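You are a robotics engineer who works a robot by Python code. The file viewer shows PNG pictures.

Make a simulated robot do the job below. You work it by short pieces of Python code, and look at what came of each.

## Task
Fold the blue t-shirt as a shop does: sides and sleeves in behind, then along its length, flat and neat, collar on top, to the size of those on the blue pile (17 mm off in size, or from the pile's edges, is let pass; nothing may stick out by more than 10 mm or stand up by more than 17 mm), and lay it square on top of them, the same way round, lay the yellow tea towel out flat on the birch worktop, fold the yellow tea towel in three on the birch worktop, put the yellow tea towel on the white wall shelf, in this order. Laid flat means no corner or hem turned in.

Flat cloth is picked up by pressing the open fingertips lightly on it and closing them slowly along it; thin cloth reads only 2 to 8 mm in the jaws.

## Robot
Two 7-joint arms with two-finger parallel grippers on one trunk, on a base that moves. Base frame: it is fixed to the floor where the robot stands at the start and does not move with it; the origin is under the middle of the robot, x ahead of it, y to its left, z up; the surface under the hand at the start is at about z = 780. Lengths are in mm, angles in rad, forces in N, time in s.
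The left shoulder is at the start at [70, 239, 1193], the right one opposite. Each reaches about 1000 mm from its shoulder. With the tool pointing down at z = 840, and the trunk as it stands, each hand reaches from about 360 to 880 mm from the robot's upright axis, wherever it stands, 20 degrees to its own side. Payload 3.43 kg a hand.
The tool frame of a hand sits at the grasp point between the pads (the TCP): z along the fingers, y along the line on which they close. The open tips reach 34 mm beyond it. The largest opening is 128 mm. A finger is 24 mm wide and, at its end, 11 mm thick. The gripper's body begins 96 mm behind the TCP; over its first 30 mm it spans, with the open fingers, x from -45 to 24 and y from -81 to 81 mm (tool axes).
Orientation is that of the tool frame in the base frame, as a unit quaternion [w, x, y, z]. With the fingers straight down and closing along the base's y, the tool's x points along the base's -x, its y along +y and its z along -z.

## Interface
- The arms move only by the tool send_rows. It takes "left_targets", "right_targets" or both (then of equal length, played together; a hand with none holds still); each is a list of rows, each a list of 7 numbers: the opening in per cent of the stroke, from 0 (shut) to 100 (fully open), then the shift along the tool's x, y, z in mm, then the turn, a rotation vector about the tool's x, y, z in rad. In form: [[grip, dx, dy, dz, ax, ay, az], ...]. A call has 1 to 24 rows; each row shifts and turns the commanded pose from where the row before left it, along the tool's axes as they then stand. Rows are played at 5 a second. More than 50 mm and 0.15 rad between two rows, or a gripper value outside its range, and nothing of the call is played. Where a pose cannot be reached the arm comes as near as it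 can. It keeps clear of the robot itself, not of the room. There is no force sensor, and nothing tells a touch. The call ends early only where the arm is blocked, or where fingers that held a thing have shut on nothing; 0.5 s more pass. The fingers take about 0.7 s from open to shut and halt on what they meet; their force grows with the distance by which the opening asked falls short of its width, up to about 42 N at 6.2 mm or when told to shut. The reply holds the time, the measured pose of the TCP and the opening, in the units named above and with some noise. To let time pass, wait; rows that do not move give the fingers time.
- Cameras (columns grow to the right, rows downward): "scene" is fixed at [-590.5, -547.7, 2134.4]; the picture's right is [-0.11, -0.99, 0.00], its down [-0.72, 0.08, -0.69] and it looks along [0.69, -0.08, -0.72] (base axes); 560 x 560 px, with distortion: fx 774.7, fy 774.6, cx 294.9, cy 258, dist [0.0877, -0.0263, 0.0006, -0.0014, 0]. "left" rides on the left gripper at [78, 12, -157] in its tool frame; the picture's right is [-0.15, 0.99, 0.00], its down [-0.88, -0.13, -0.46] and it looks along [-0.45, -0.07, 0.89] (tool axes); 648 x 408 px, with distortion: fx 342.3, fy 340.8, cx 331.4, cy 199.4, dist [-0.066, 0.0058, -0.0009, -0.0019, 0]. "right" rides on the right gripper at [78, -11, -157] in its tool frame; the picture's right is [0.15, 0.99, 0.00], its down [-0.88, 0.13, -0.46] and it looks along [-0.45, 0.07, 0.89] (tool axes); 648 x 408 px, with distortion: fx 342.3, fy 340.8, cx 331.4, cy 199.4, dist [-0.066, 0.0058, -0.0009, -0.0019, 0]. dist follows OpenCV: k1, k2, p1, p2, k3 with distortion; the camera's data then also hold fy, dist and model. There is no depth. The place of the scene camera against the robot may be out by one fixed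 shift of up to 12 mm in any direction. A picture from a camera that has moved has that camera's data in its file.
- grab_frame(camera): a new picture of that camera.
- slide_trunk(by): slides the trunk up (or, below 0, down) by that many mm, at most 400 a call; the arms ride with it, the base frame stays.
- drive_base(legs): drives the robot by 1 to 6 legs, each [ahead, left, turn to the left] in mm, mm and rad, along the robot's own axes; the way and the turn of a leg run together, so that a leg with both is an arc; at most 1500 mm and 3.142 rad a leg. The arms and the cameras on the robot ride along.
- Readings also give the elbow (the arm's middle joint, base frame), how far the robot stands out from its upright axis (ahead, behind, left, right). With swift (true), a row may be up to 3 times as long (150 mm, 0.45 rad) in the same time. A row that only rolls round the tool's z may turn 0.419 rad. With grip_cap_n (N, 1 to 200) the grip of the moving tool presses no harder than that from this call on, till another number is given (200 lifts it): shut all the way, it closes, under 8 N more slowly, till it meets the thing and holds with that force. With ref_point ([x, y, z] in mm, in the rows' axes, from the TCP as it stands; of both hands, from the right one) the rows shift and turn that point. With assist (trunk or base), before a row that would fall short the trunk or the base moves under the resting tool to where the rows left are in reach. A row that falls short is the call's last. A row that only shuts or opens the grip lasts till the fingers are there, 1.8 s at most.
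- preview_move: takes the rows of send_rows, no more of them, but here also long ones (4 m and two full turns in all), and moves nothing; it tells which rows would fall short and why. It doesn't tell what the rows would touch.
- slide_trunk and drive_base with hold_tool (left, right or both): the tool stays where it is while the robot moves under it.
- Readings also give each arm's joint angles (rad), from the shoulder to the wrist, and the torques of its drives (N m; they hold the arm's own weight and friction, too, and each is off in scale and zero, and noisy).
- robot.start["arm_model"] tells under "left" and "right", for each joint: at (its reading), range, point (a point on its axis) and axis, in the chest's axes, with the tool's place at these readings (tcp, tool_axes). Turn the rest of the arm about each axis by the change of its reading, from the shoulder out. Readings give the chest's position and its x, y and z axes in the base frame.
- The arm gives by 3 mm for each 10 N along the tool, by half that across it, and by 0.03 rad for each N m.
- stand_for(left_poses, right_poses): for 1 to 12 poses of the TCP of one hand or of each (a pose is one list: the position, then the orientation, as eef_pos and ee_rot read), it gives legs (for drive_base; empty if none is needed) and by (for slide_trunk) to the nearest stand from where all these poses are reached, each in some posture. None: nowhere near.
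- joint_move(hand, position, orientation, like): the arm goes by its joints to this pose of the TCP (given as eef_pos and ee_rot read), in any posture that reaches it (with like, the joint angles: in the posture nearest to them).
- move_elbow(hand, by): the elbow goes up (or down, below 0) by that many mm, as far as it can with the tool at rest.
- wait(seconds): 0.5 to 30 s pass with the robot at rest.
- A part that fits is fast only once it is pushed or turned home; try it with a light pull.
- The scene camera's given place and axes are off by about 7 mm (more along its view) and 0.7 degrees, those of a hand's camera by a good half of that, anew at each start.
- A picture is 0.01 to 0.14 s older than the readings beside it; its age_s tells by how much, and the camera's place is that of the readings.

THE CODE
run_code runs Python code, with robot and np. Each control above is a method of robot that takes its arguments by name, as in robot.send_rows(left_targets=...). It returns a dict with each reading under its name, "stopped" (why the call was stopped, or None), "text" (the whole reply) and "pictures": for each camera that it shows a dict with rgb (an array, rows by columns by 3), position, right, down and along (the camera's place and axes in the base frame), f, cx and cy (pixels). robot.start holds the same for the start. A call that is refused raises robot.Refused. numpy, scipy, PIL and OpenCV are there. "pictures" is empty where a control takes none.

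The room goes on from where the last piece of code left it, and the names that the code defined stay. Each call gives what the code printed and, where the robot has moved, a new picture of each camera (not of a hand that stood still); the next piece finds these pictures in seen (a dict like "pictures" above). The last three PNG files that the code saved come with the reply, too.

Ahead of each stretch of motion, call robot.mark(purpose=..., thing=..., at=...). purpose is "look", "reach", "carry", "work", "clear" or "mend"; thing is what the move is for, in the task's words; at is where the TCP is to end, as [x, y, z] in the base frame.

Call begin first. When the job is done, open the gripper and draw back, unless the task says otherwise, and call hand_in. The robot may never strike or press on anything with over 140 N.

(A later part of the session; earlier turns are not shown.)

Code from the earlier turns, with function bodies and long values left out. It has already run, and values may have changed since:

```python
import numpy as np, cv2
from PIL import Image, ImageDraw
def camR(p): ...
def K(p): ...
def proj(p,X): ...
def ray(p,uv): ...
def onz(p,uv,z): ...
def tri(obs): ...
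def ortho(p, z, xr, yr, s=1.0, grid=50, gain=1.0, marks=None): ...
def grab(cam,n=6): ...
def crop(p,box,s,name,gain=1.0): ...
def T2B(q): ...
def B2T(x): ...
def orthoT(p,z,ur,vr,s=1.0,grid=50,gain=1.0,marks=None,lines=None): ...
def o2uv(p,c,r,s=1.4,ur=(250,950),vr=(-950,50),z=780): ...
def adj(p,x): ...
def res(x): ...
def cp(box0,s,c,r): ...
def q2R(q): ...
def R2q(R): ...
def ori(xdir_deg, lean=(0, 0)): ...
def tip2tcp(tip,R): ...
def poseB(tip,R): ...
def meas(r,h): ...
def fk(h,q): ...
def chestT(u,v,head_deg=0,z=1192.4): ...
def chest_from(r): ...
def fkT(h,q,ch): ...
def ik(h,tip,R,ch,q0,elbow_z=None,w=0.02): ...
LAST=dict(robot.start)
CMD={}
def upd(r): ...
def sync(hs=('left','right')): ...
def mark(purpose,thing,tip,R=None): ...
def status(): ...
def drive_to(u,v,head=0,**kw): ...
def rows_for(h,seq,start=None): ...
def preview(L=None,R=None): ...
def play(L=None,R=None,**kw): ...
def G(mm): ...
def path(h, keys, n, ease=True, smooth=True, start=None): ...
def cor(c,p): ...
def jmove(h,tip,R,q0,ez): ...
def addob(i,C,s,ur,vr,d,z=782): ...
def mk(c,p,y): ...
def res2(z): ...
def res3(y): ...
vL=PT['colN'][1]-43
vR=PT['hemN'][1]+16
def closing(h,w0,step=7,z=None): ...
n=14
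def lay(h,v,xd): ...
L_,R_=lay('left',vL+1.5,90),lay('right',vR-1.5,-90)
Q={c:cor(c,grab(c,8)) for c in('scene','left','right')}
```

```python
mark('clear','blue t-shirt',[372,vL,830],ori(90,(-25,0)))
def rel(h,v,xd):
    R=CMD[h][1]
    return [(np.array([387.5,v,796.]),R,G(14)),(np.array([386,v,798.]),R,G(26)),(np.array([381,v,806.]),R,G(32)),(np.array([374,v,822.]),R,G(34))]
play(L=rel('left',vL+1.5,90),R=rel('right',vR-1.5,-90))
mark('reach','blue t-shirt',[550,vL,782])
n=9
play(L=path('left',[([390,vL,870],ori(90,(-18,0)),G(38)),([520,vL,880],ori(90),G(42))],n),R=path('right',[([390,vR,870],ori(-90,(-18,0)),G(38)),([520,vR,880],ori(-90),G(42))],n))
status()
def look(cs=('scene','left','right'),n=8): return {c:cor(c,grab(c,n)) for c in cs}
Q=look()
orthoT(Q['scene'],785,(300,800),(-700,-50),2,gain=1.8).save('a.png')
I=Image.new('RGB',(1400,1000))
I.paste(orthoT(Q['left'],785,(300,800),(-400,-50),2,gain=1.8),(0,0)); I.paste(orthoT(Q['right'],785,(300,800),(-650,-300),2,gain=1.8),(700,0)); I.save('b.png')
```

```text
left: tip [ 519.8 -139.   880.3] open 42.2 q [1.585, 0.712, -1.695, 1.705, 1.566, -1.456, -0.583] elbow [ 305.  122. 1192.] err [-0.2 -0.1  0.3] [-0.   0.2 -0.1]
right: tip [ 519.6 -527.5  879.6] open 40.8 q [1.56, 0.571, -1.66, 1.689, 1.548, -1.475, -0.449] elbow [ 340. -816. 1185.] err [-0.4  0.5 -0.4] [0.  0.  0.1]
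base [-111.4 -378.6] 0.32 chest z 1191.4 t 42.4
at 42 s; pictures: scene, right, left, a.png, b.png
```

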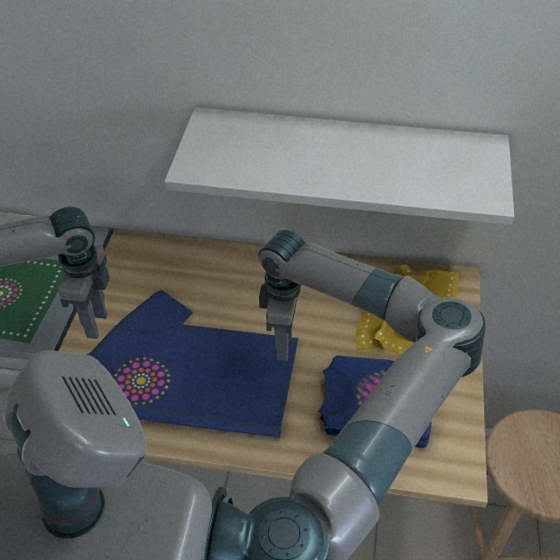

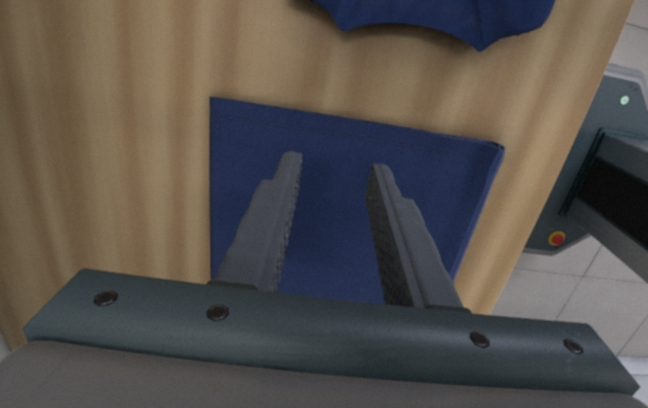

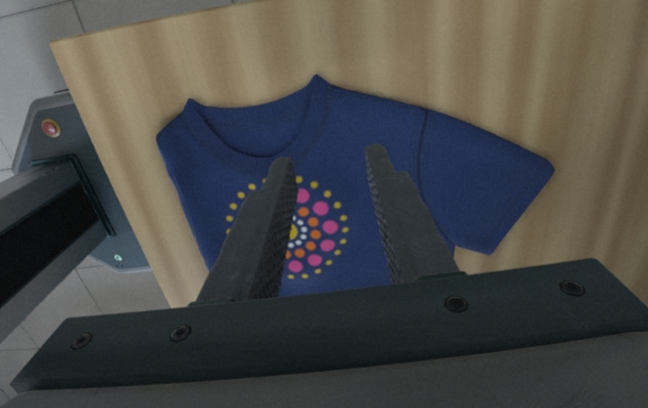

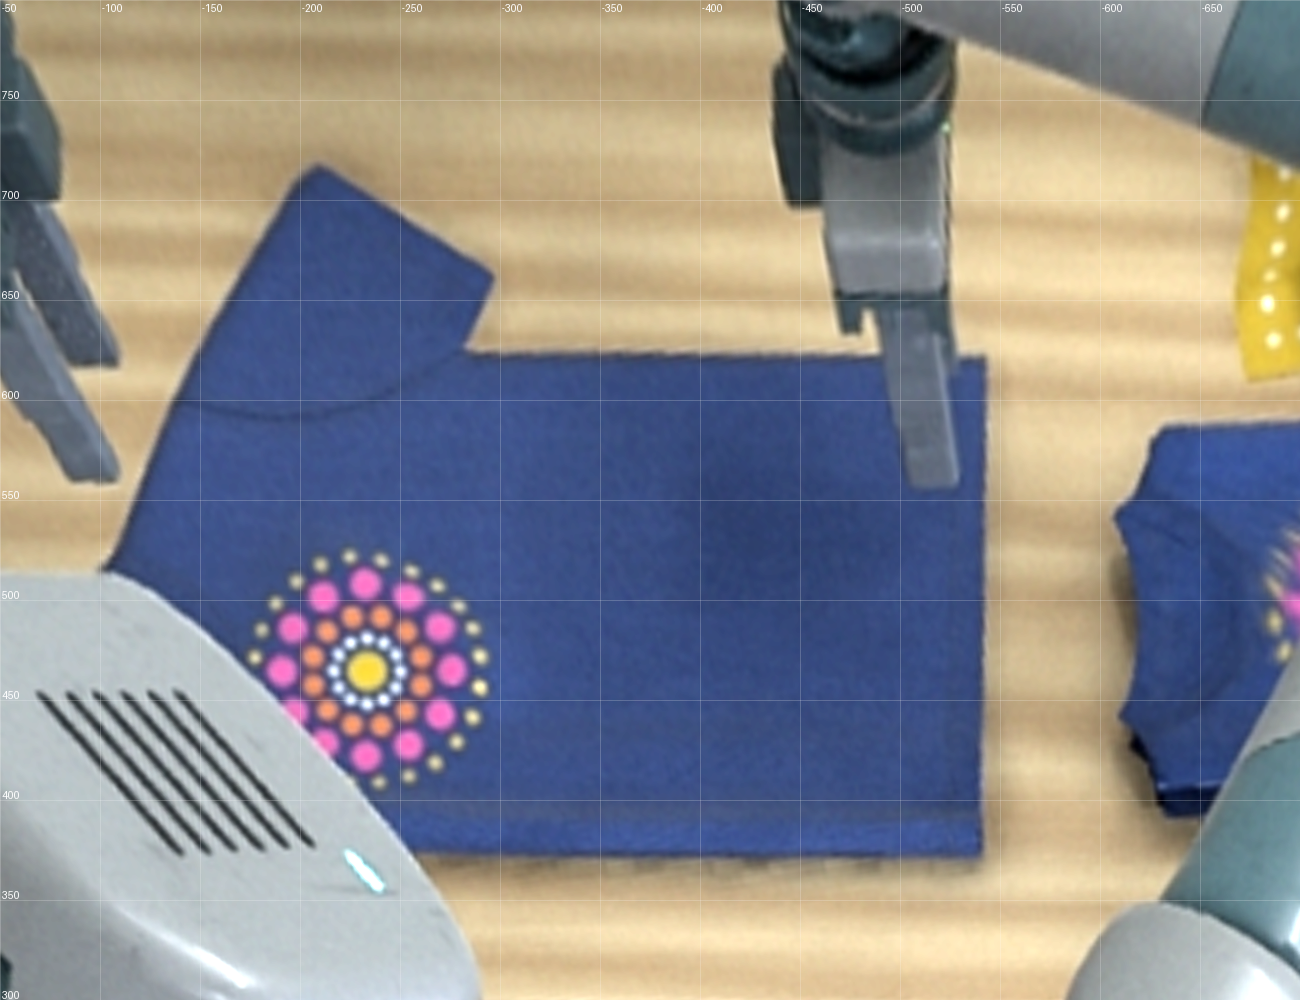

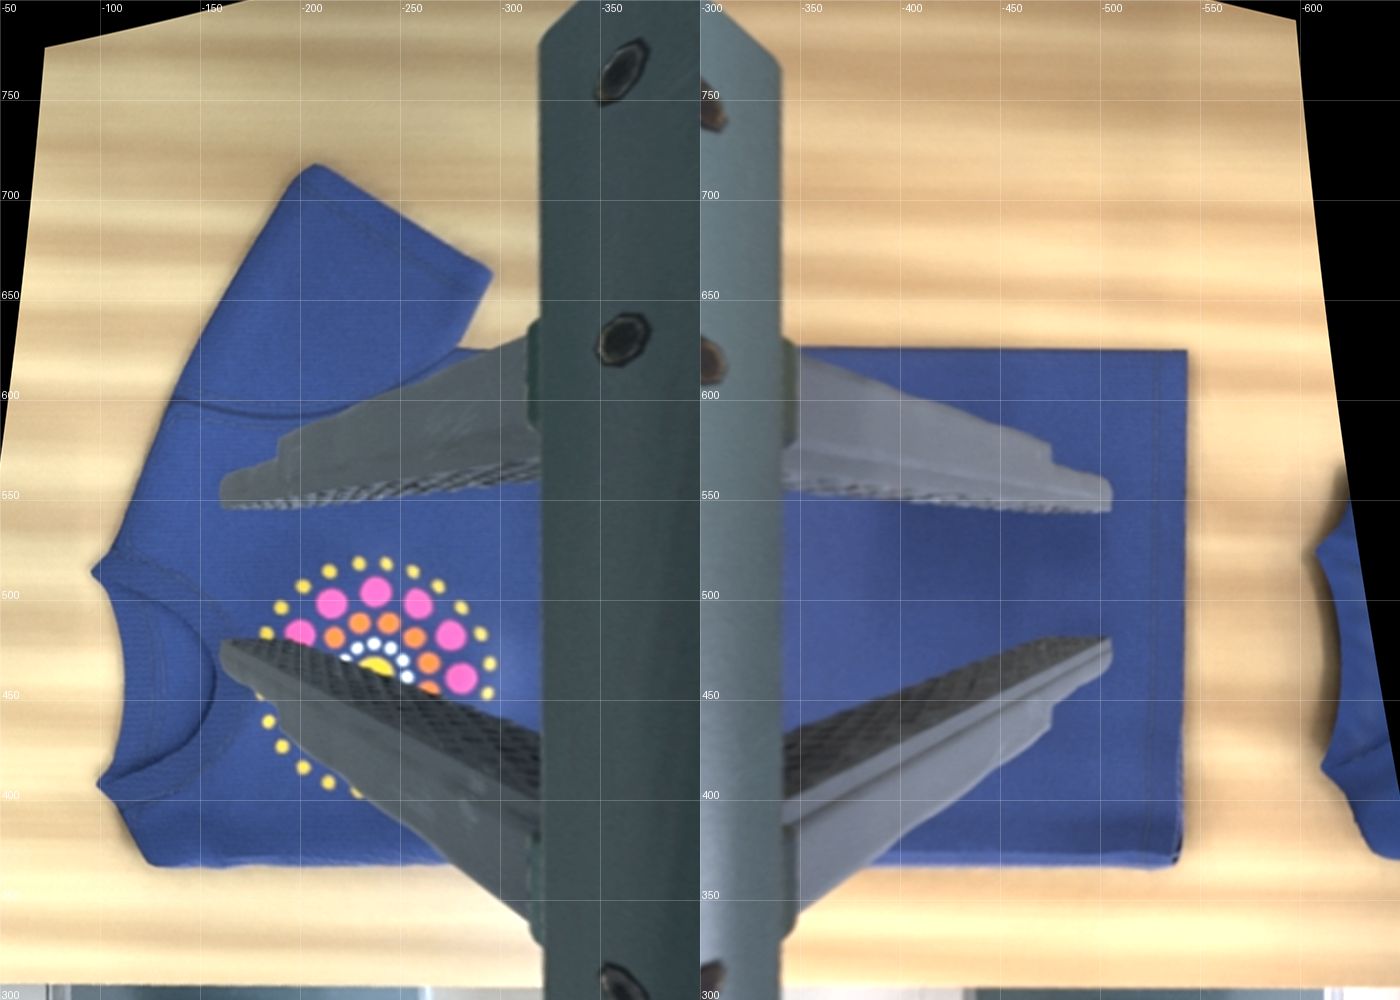

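```python
Q=look(n=24)
crop(Q['right'],(400,110,530,210),9,'a.png',2.4)
def enh(I,lo,hi,ch=2):
    a=np.asarray(I).astype(float)[...,ch]; return Image.fromarray(np.clip((a-lo)/(hi-lo)*255,0,255).astype(np.uint8))
I=orthoT(Q['scene'],785,(330,750),(-600,-80),2.5,grid=0); enh(I,55,110).save('b.png')
crop(Q['left'],(140,60,340,310),4.5,'c.png',2.6)
```

```text
at 42 s; pictures: a.png, b.png, c.png
```

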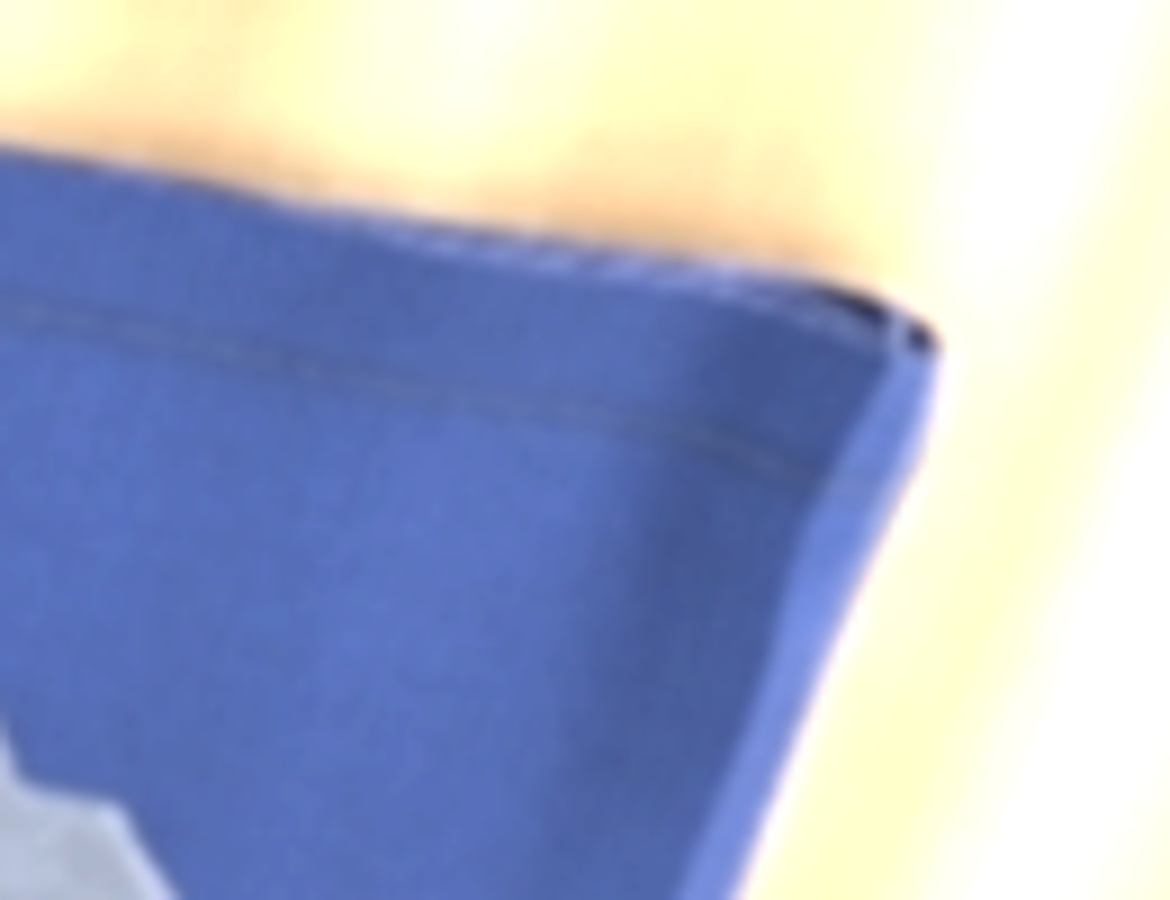

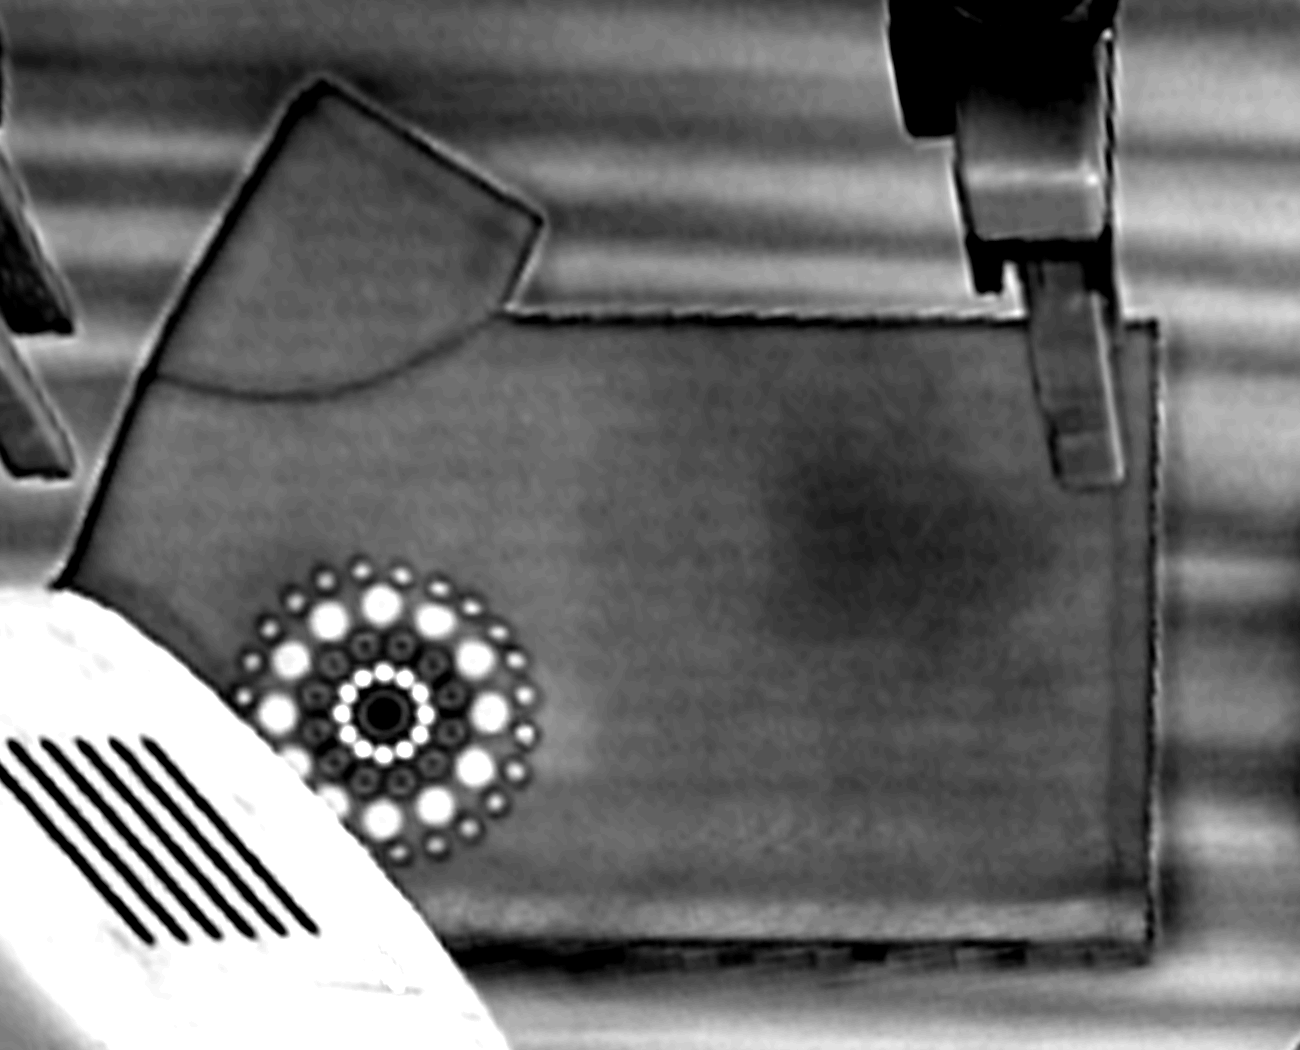

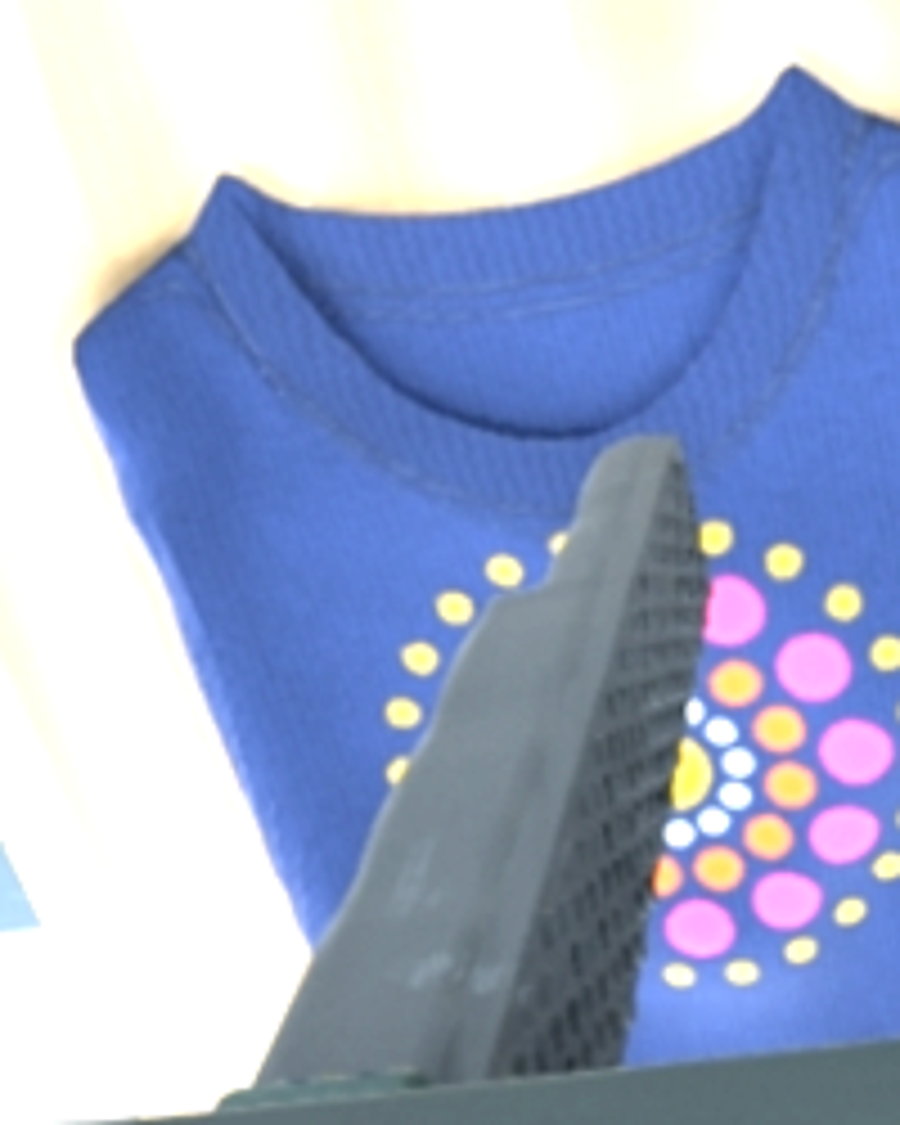

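```python
uL,uR=548.5,546.5; vL,vR=-139,-527.5
mark('reach','blue t-shirt',[uL,vL,782])
def down(h,tip,w,n=6,R=None):
    tip=np.array(tip,float); s=path(h,[(tip+[0,0,32],R,G(w)),(tip+[0,0,10],R,G(w))],n)
    return s+[(tip+[0,0,4],s[-1][1],G(w)),(tip,s[-1][1],G(w))]
play(L=down('left',[uL,vL,779.8],42,5),R=down('right',[uR,vR,780.3],42,5)); status()
play(L=closing('left',42,8),R=closing('right',42,8)); status()
```

```text
left: tip [ 548.3 -138.9  782.1] open 39.5 q [1.442, 0.639, -1.74, 1.525, 1.477, -1.323, -0.668] elbow [ 319.   96. 1141.] err [-0.2  0.1  2.3] [-0.   0.2 -0.1]
right: tip [ 546.5 -527.6  783. ] open 41.0 q [1.424, 0.51, -1.709, 1.52, 1.445, -1.353, -0.536] elbow [ 347. -793. 1131.] err [-0.  -0.1  2.7] [ 0.  -0.2  0.2]
base [-111.4 -378.6] 0.32 chest z 1192.4 t 44.5
left: tip [ 548.9 -139.3  782.2] open 3.8 q [1.44, 0.641, -1.735, 1.524, 1.478, -1.321, -0.672] elbow [ 319.   97. 1140.] err [ 0.4 -0.3  2.4] [-0.2  0.1 -0.1]
right: tip [ 546.8 -527.3  783.1] open 3.5 q [1.424, 0.506, -1.709, 1.513, 1.449, -1.358, -0.538] elbow [ 347. -792. 1131.] err [0.3 0.2 2.8] [-0.2  0.1 -0. ]
base [-111.4 -378.6] 0.32 chest z 1192.3 t 51.9
at 52 s; pictures: scene, right, left
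```

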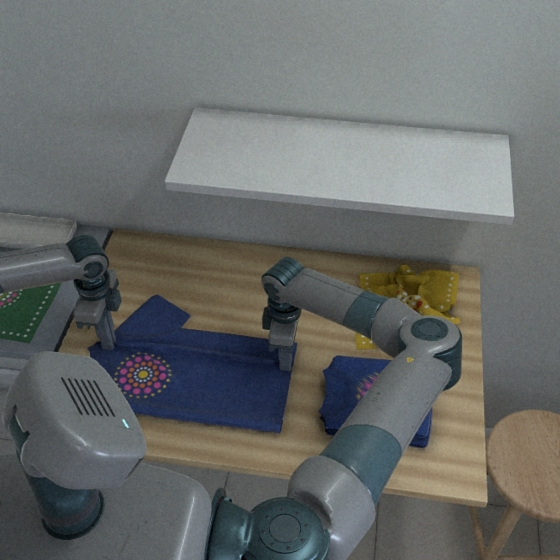

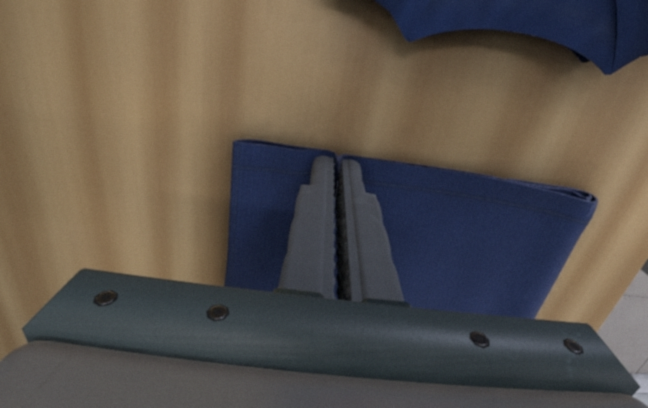

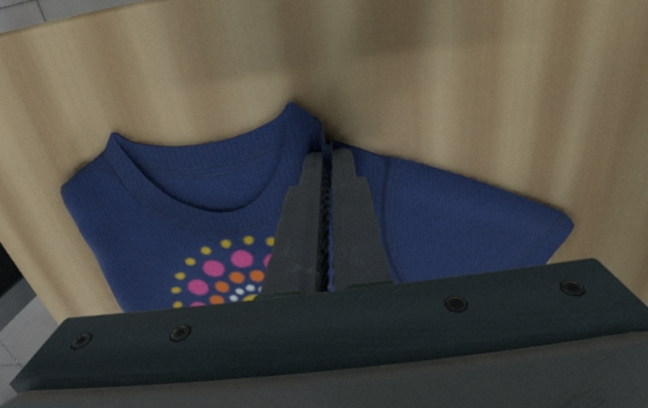

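```python
Q=look(n=12)
orthoT(Q['scene'],785,(300,800),(-700,-50),2,gain=1.8).save('a.png')
I=Image.new('RGB',(1400,1000))
I.paste(orthoT(Q['left'],788,(300,800),(-400,-50),2,gain=1.8),(0,0)); I.paste(orthoT(Q['right'],788,(300,800),(-650,-300),2,gain=1.8),(700,0)); I.save('b.png')
crop(Q['right'],(430,140,620,240),7,'c.png',2.4)
```

```text
at 52 s; pictures: a.png, b.png, c.png
```

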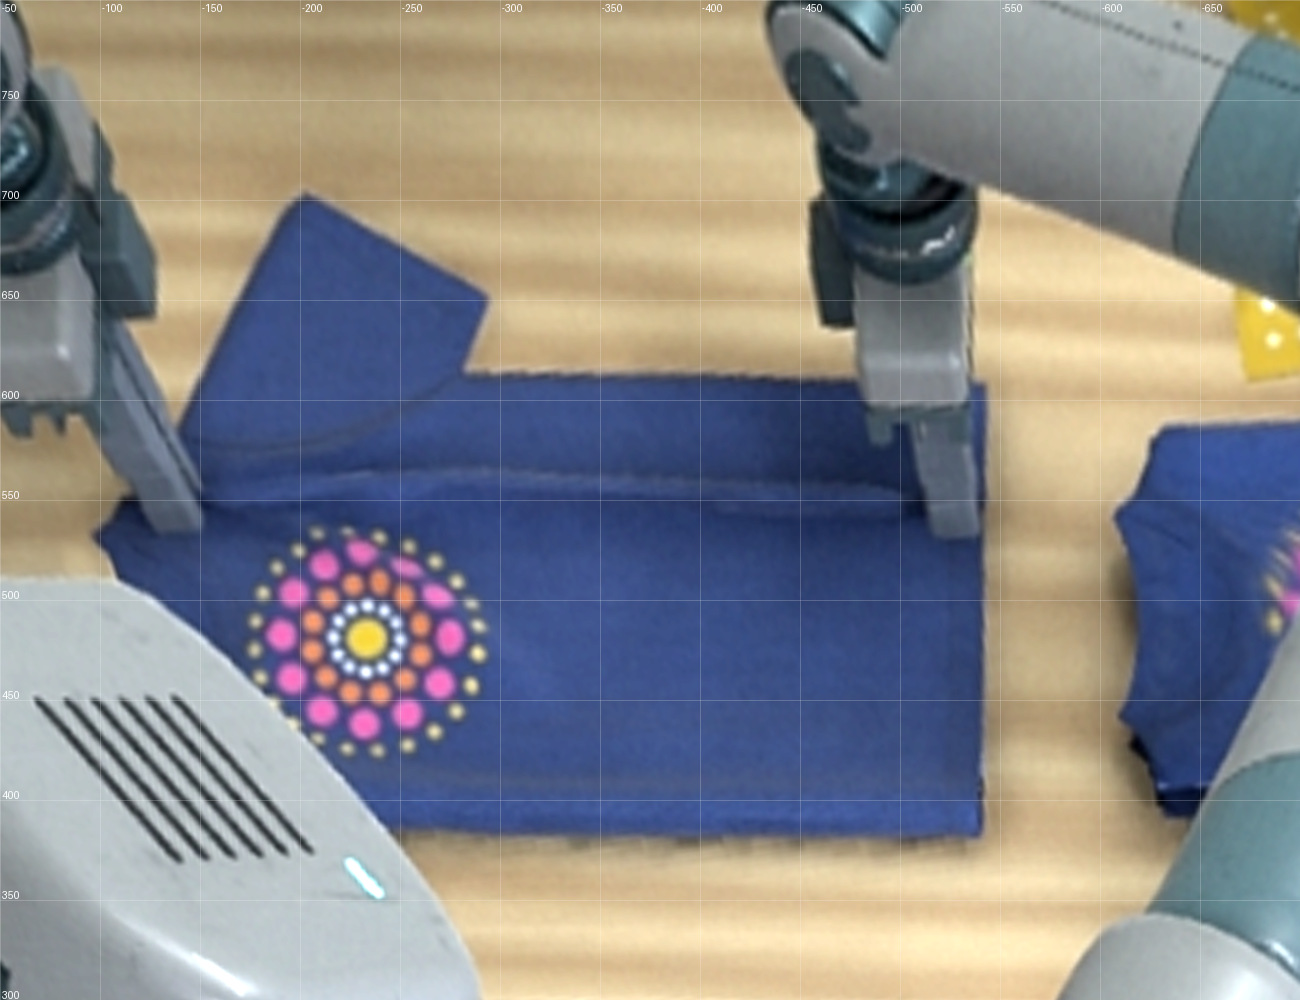

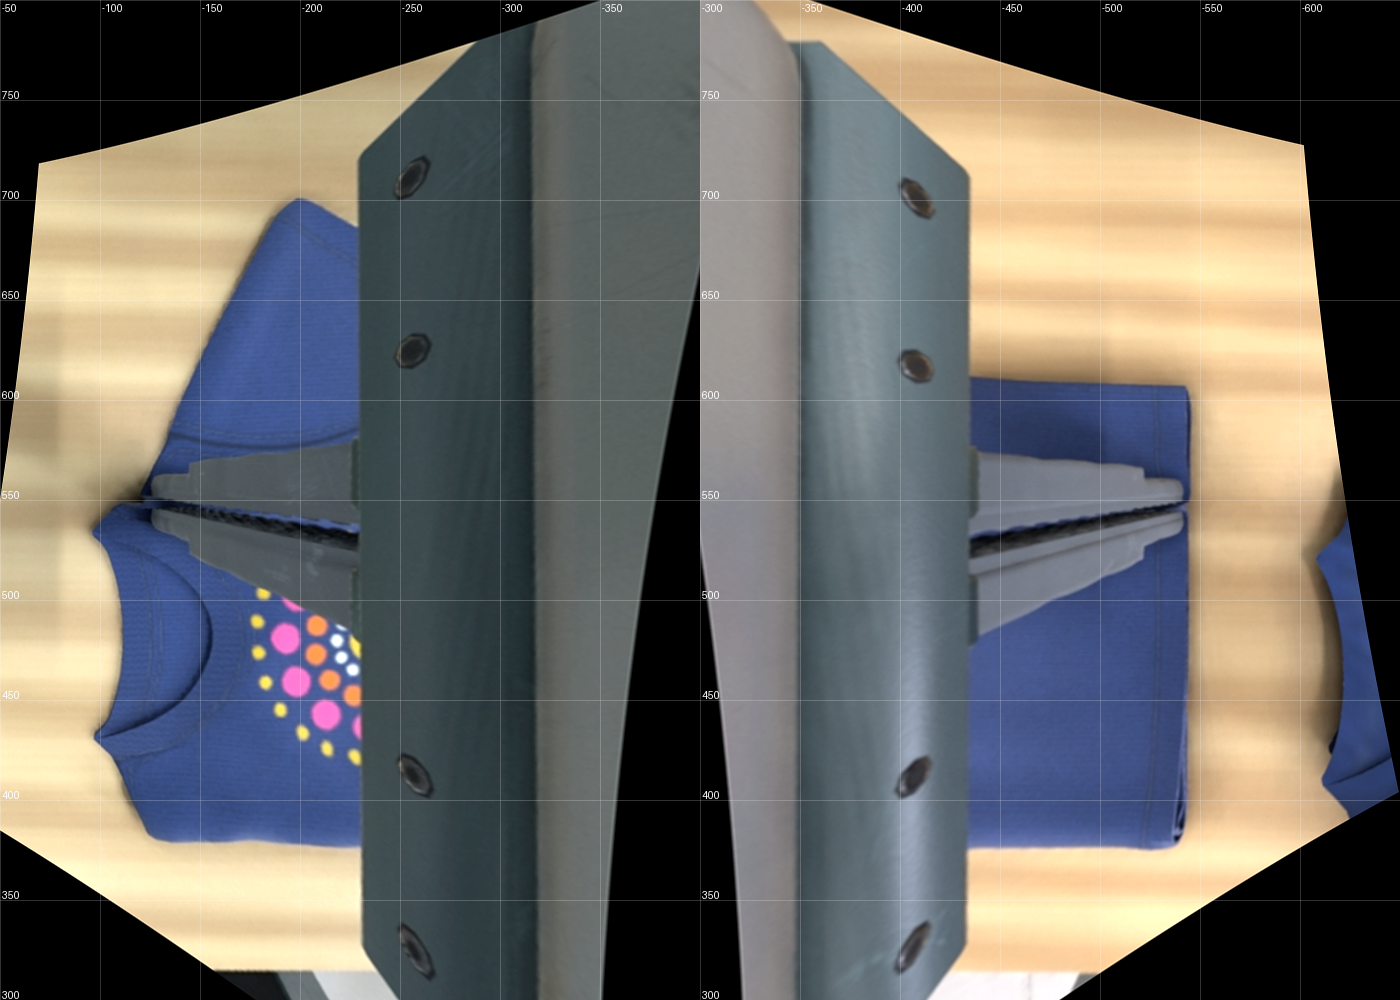

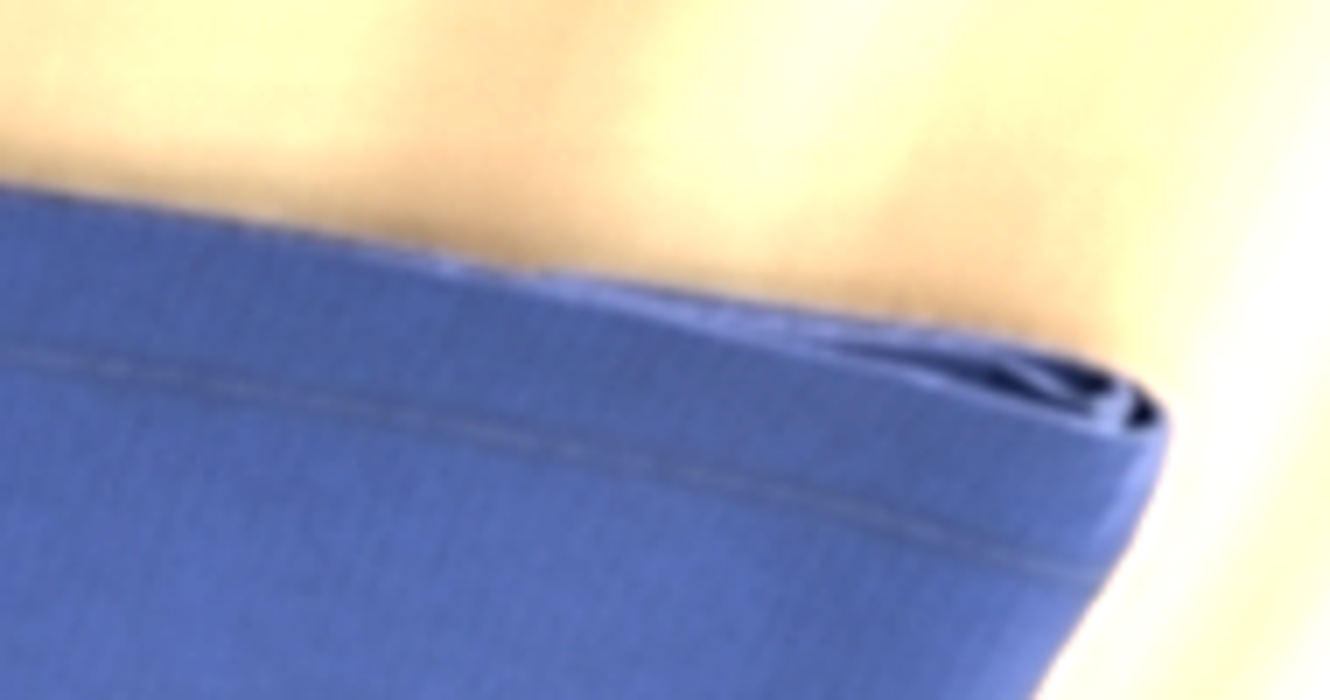

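```python
mark('work','blue t-shirt',[383,vL,955])
n=14
def up(h,v,du): return path(h,[([543+du,v,815],None,0),([525+du,v,865],None,0),([487+du,v,918],None,0),([438+du,v,948],None,0),([383+du,v,956],None,0)],n)
L_,R_=up('left',vL+1,0),up('right',vR-1,-1.5); print(preview(L_,R_))
play(L=L_,R=R_); status()
Q=look(n=12)
crop(Q['right'],(170,60,420,220),5,'a.png',2.2)
crop(Q['left'],(250,40,520,300),4,'b.png',2.5)
```

```text
every row is in reach
left: tip [ 383.6 -137.3  956.3] open 3.8 q [1.716, 0.883, -1.642, 2.176, 1.669, -1.548, -0.288] elbow [ 253.  177. 1232.] err [0.6 0.7 0.3] [-0.2  0.1 -0.1]
right: tip [ 381.7 -528.3  956. ] open 3.5 q [1.674, 0.689, -1.59, 2.159, 1.662, -1.569, -0.099] elbow [ 312. -859. 1227.] err [0.2 0.2 0. ] [-0.2  0.1 -0. ]
base [-111.4 -378.6] 0.32 chest z 1191.2 t 55.2
at 56 s; pictures: scene, right, left, a.png, b.png
```

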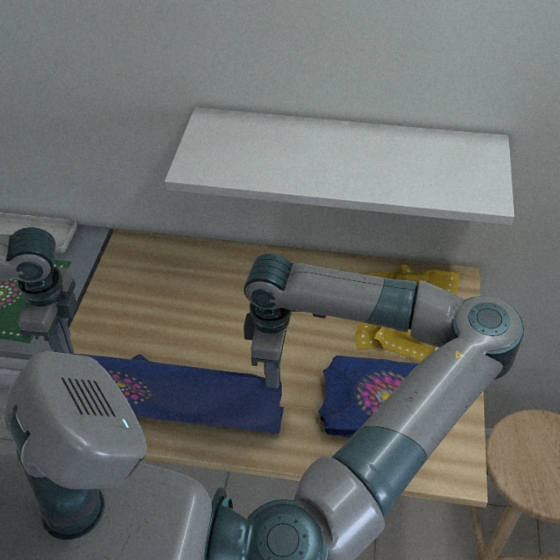

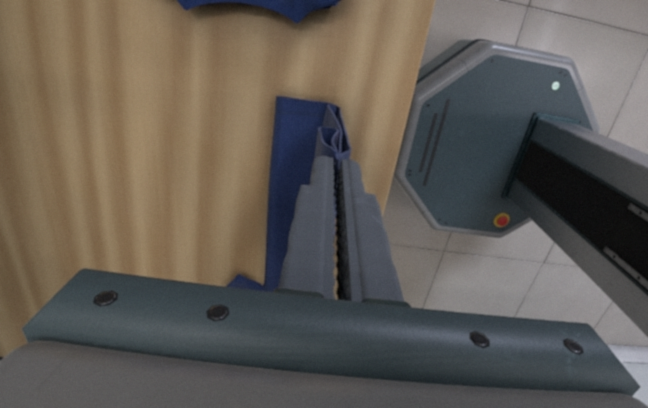

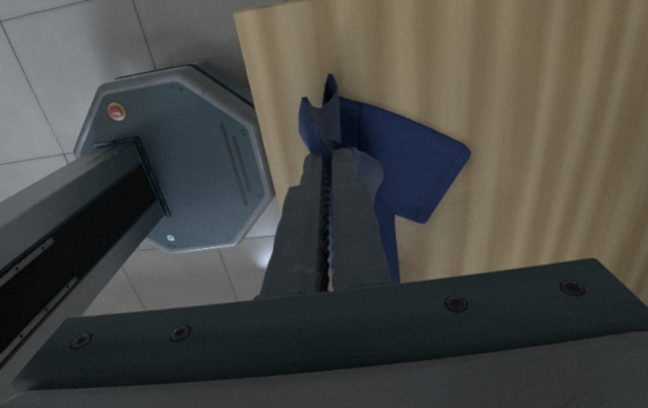

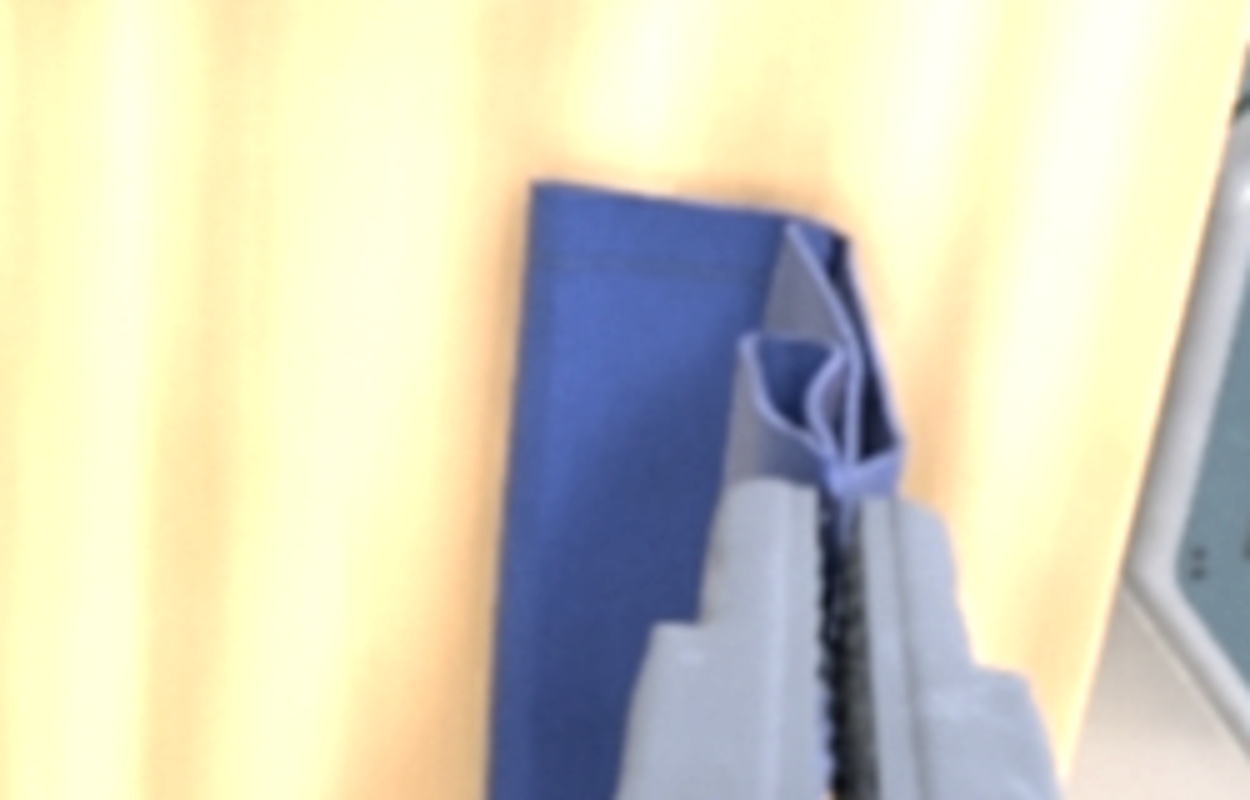

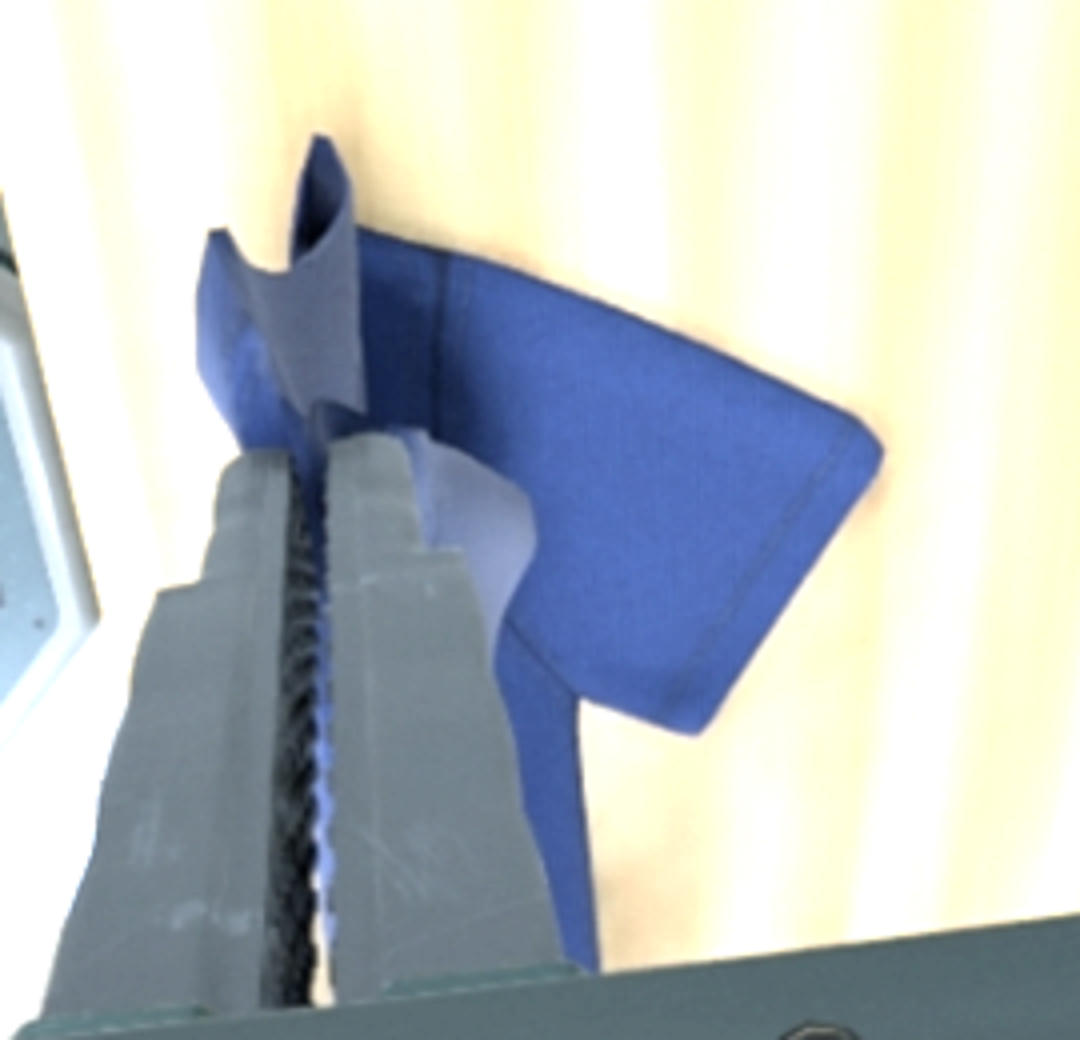

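```python
for n,(c,r) in dict(farTip=(530,505),farTip2=(537,540),farCuff=(495,650),nearTip=(884,452),nearCuff=(697,735),nearPit=(579,697)).items():
    print(n,[B2T(onz(Q['left'],cp((250,40),4,c,r),zz)).round() for zz in(784,800,815,830,850)])
for n,(c,r) in dict(flapcorner=(532,183),backcrease=(792,225),front=(848,236),farflap=(745,337)).items():
    print(n,[B2T(onz(Q['right'],cp((170,60),5,c,r),zz)).round() for zz in(784,800,880,900)])
crop(Q['scene'],(60,330,310,450),5,'a.png',2.0)
crop(Q['right'],(200,250,320,310),8,'b.png',2.2)
crop(Q['left'],(330,120,420,230),10,'c.png',2.5)
```

```text
farTip [array([ 430., -212.,  784.]), array([ 429., -206.,  800.]), array([ 427., -199.,  815.]), array([ 426., -193.,  830.]), array([ 424., -185.,  850.])]
farTip2 [array([ 431., -223.,  784.]), array([ 430., -216.,  800.]), array([ 428., -209.,  815.]), array([ 427., -203.,  830.]), array([ 425., -194.,  850.])]
farCuff [array([ 416., -257.,  784.]), array([ 415., -249.,  800.]), array([ 414., -241.,  815.]), array([ 414., -232.,  830.]), array([ 412., -222.,  850.])]
nearTip [array([ 531., -210.,  784.]), array([ 525., -204.,  800.]), array([ 519., -198.,  815.]), array([ 513., -191.,  830.]), array([ 506., -183.,  850.])]
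nearCuff [array([ 476., -297.,  784.]), array([ 472., -286.,  800.]), array([ 469., -276.,  815.]), array([ 466., -267.,  830.]), array([ 461., -254.,  850.])]
nearPit [array([ 440., -277.,  784.]), array([ 438., -268.,  800.]), array([ 436., -259.,  815.]), array([ 434., -250.,  830.]), array([ 432., -238.,  850.])]
flapcorner [array([ 443., -538.,  784.]), array([ 441., -541.,  800.]), array([ 430., -556.,  880.]), array([ 428., -560.,  900.])]
backcrease [array([ 388., -537.,  784.]), array([ 388., -540.,  800.]), array([ 390., -556.,  880.]), array([ 390., -559.,  900.])]
front [array([ 376., -536.,  784.]), array([ 377., -539.,  800.]), array([ 381., -555.,  880.]), array([ 382., -559.,  900.])]
farflap [array([ 395., -512.,  784.]), array([ 395., -516.,  800.]), array([ 395., -537.,  880.]), array([ 395., -542.,  900.])]
at 56 s; pictures: a.png, b.png, c.png
```

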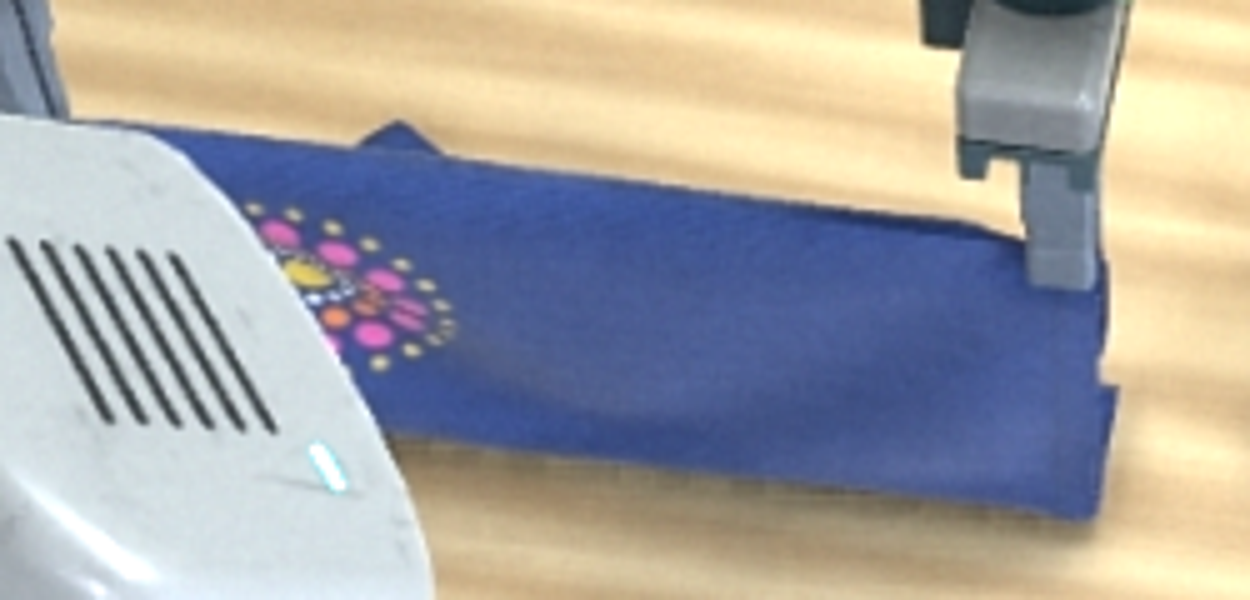

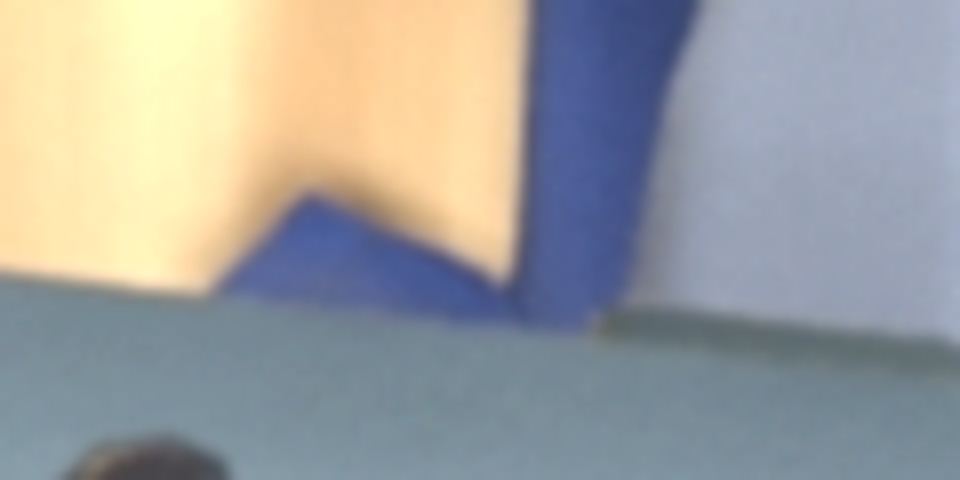

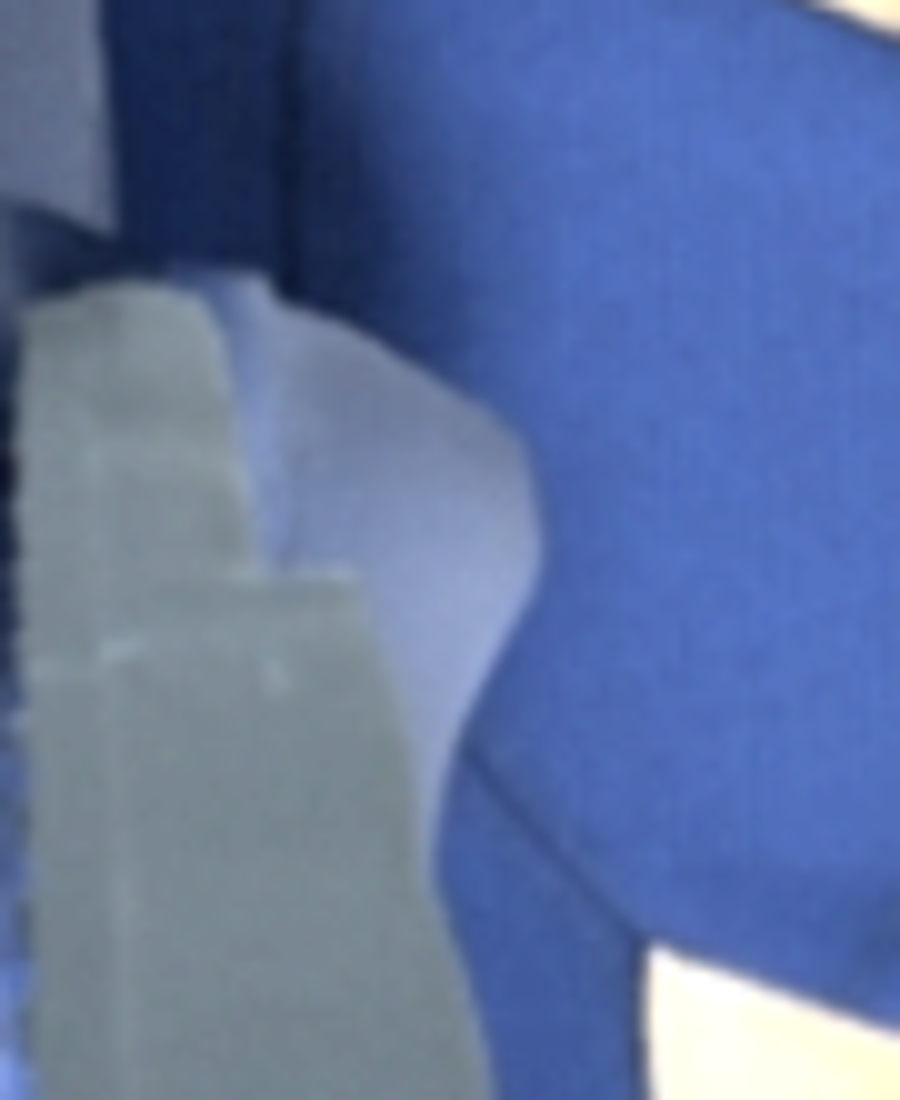

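```python
mark('work','blue t-shirt',[530,vL,795],ori(90,(25,0)))
n=6
L_=path('left',[([366,vL+1,950],ori(90,(10,0)),0),([358,vL+1,936],ori(90,(20,0)),0)],n); R_=path('right',[([365,vR-1,950],ori(-90,(10,0)),0),([357,vR-1,936],ori(-90,(20,0)),0)],n)
play(L=L_,R=R_); status()
Q=look(n=12)
crop(Q['right'],(220,60,470,220),5,'a.png',2.2)
crop(Q['left'],(200,40,470,300),4,'b.png',2.5)
```

```text
left: tip [ 358.3 -138.1  936.3] open 3.8 q [1.646, 0.812, -1.663, 1.965, 1.918, -1.656, -0.422] elbow [ 277.  155. 1210.] err [ 0.3 -0.1  0.3] [-0.1  0.  -0. ]
right: tip [ 357.2 -528.5  936.2] open 3.5 q [1.613, 0.648, -1.618, 1.95, 1.923, -1.628, -0.26] elbow [ 323. -845. 1203.] err [ 0.2 -0.   0.2] [-0.  -0.2 -0.1]
base [-111.4 -378.6] 0.32 chest z 1189.1 t 57.6
at 58 s; pictures: scene, right, left, a.png, b.png
```

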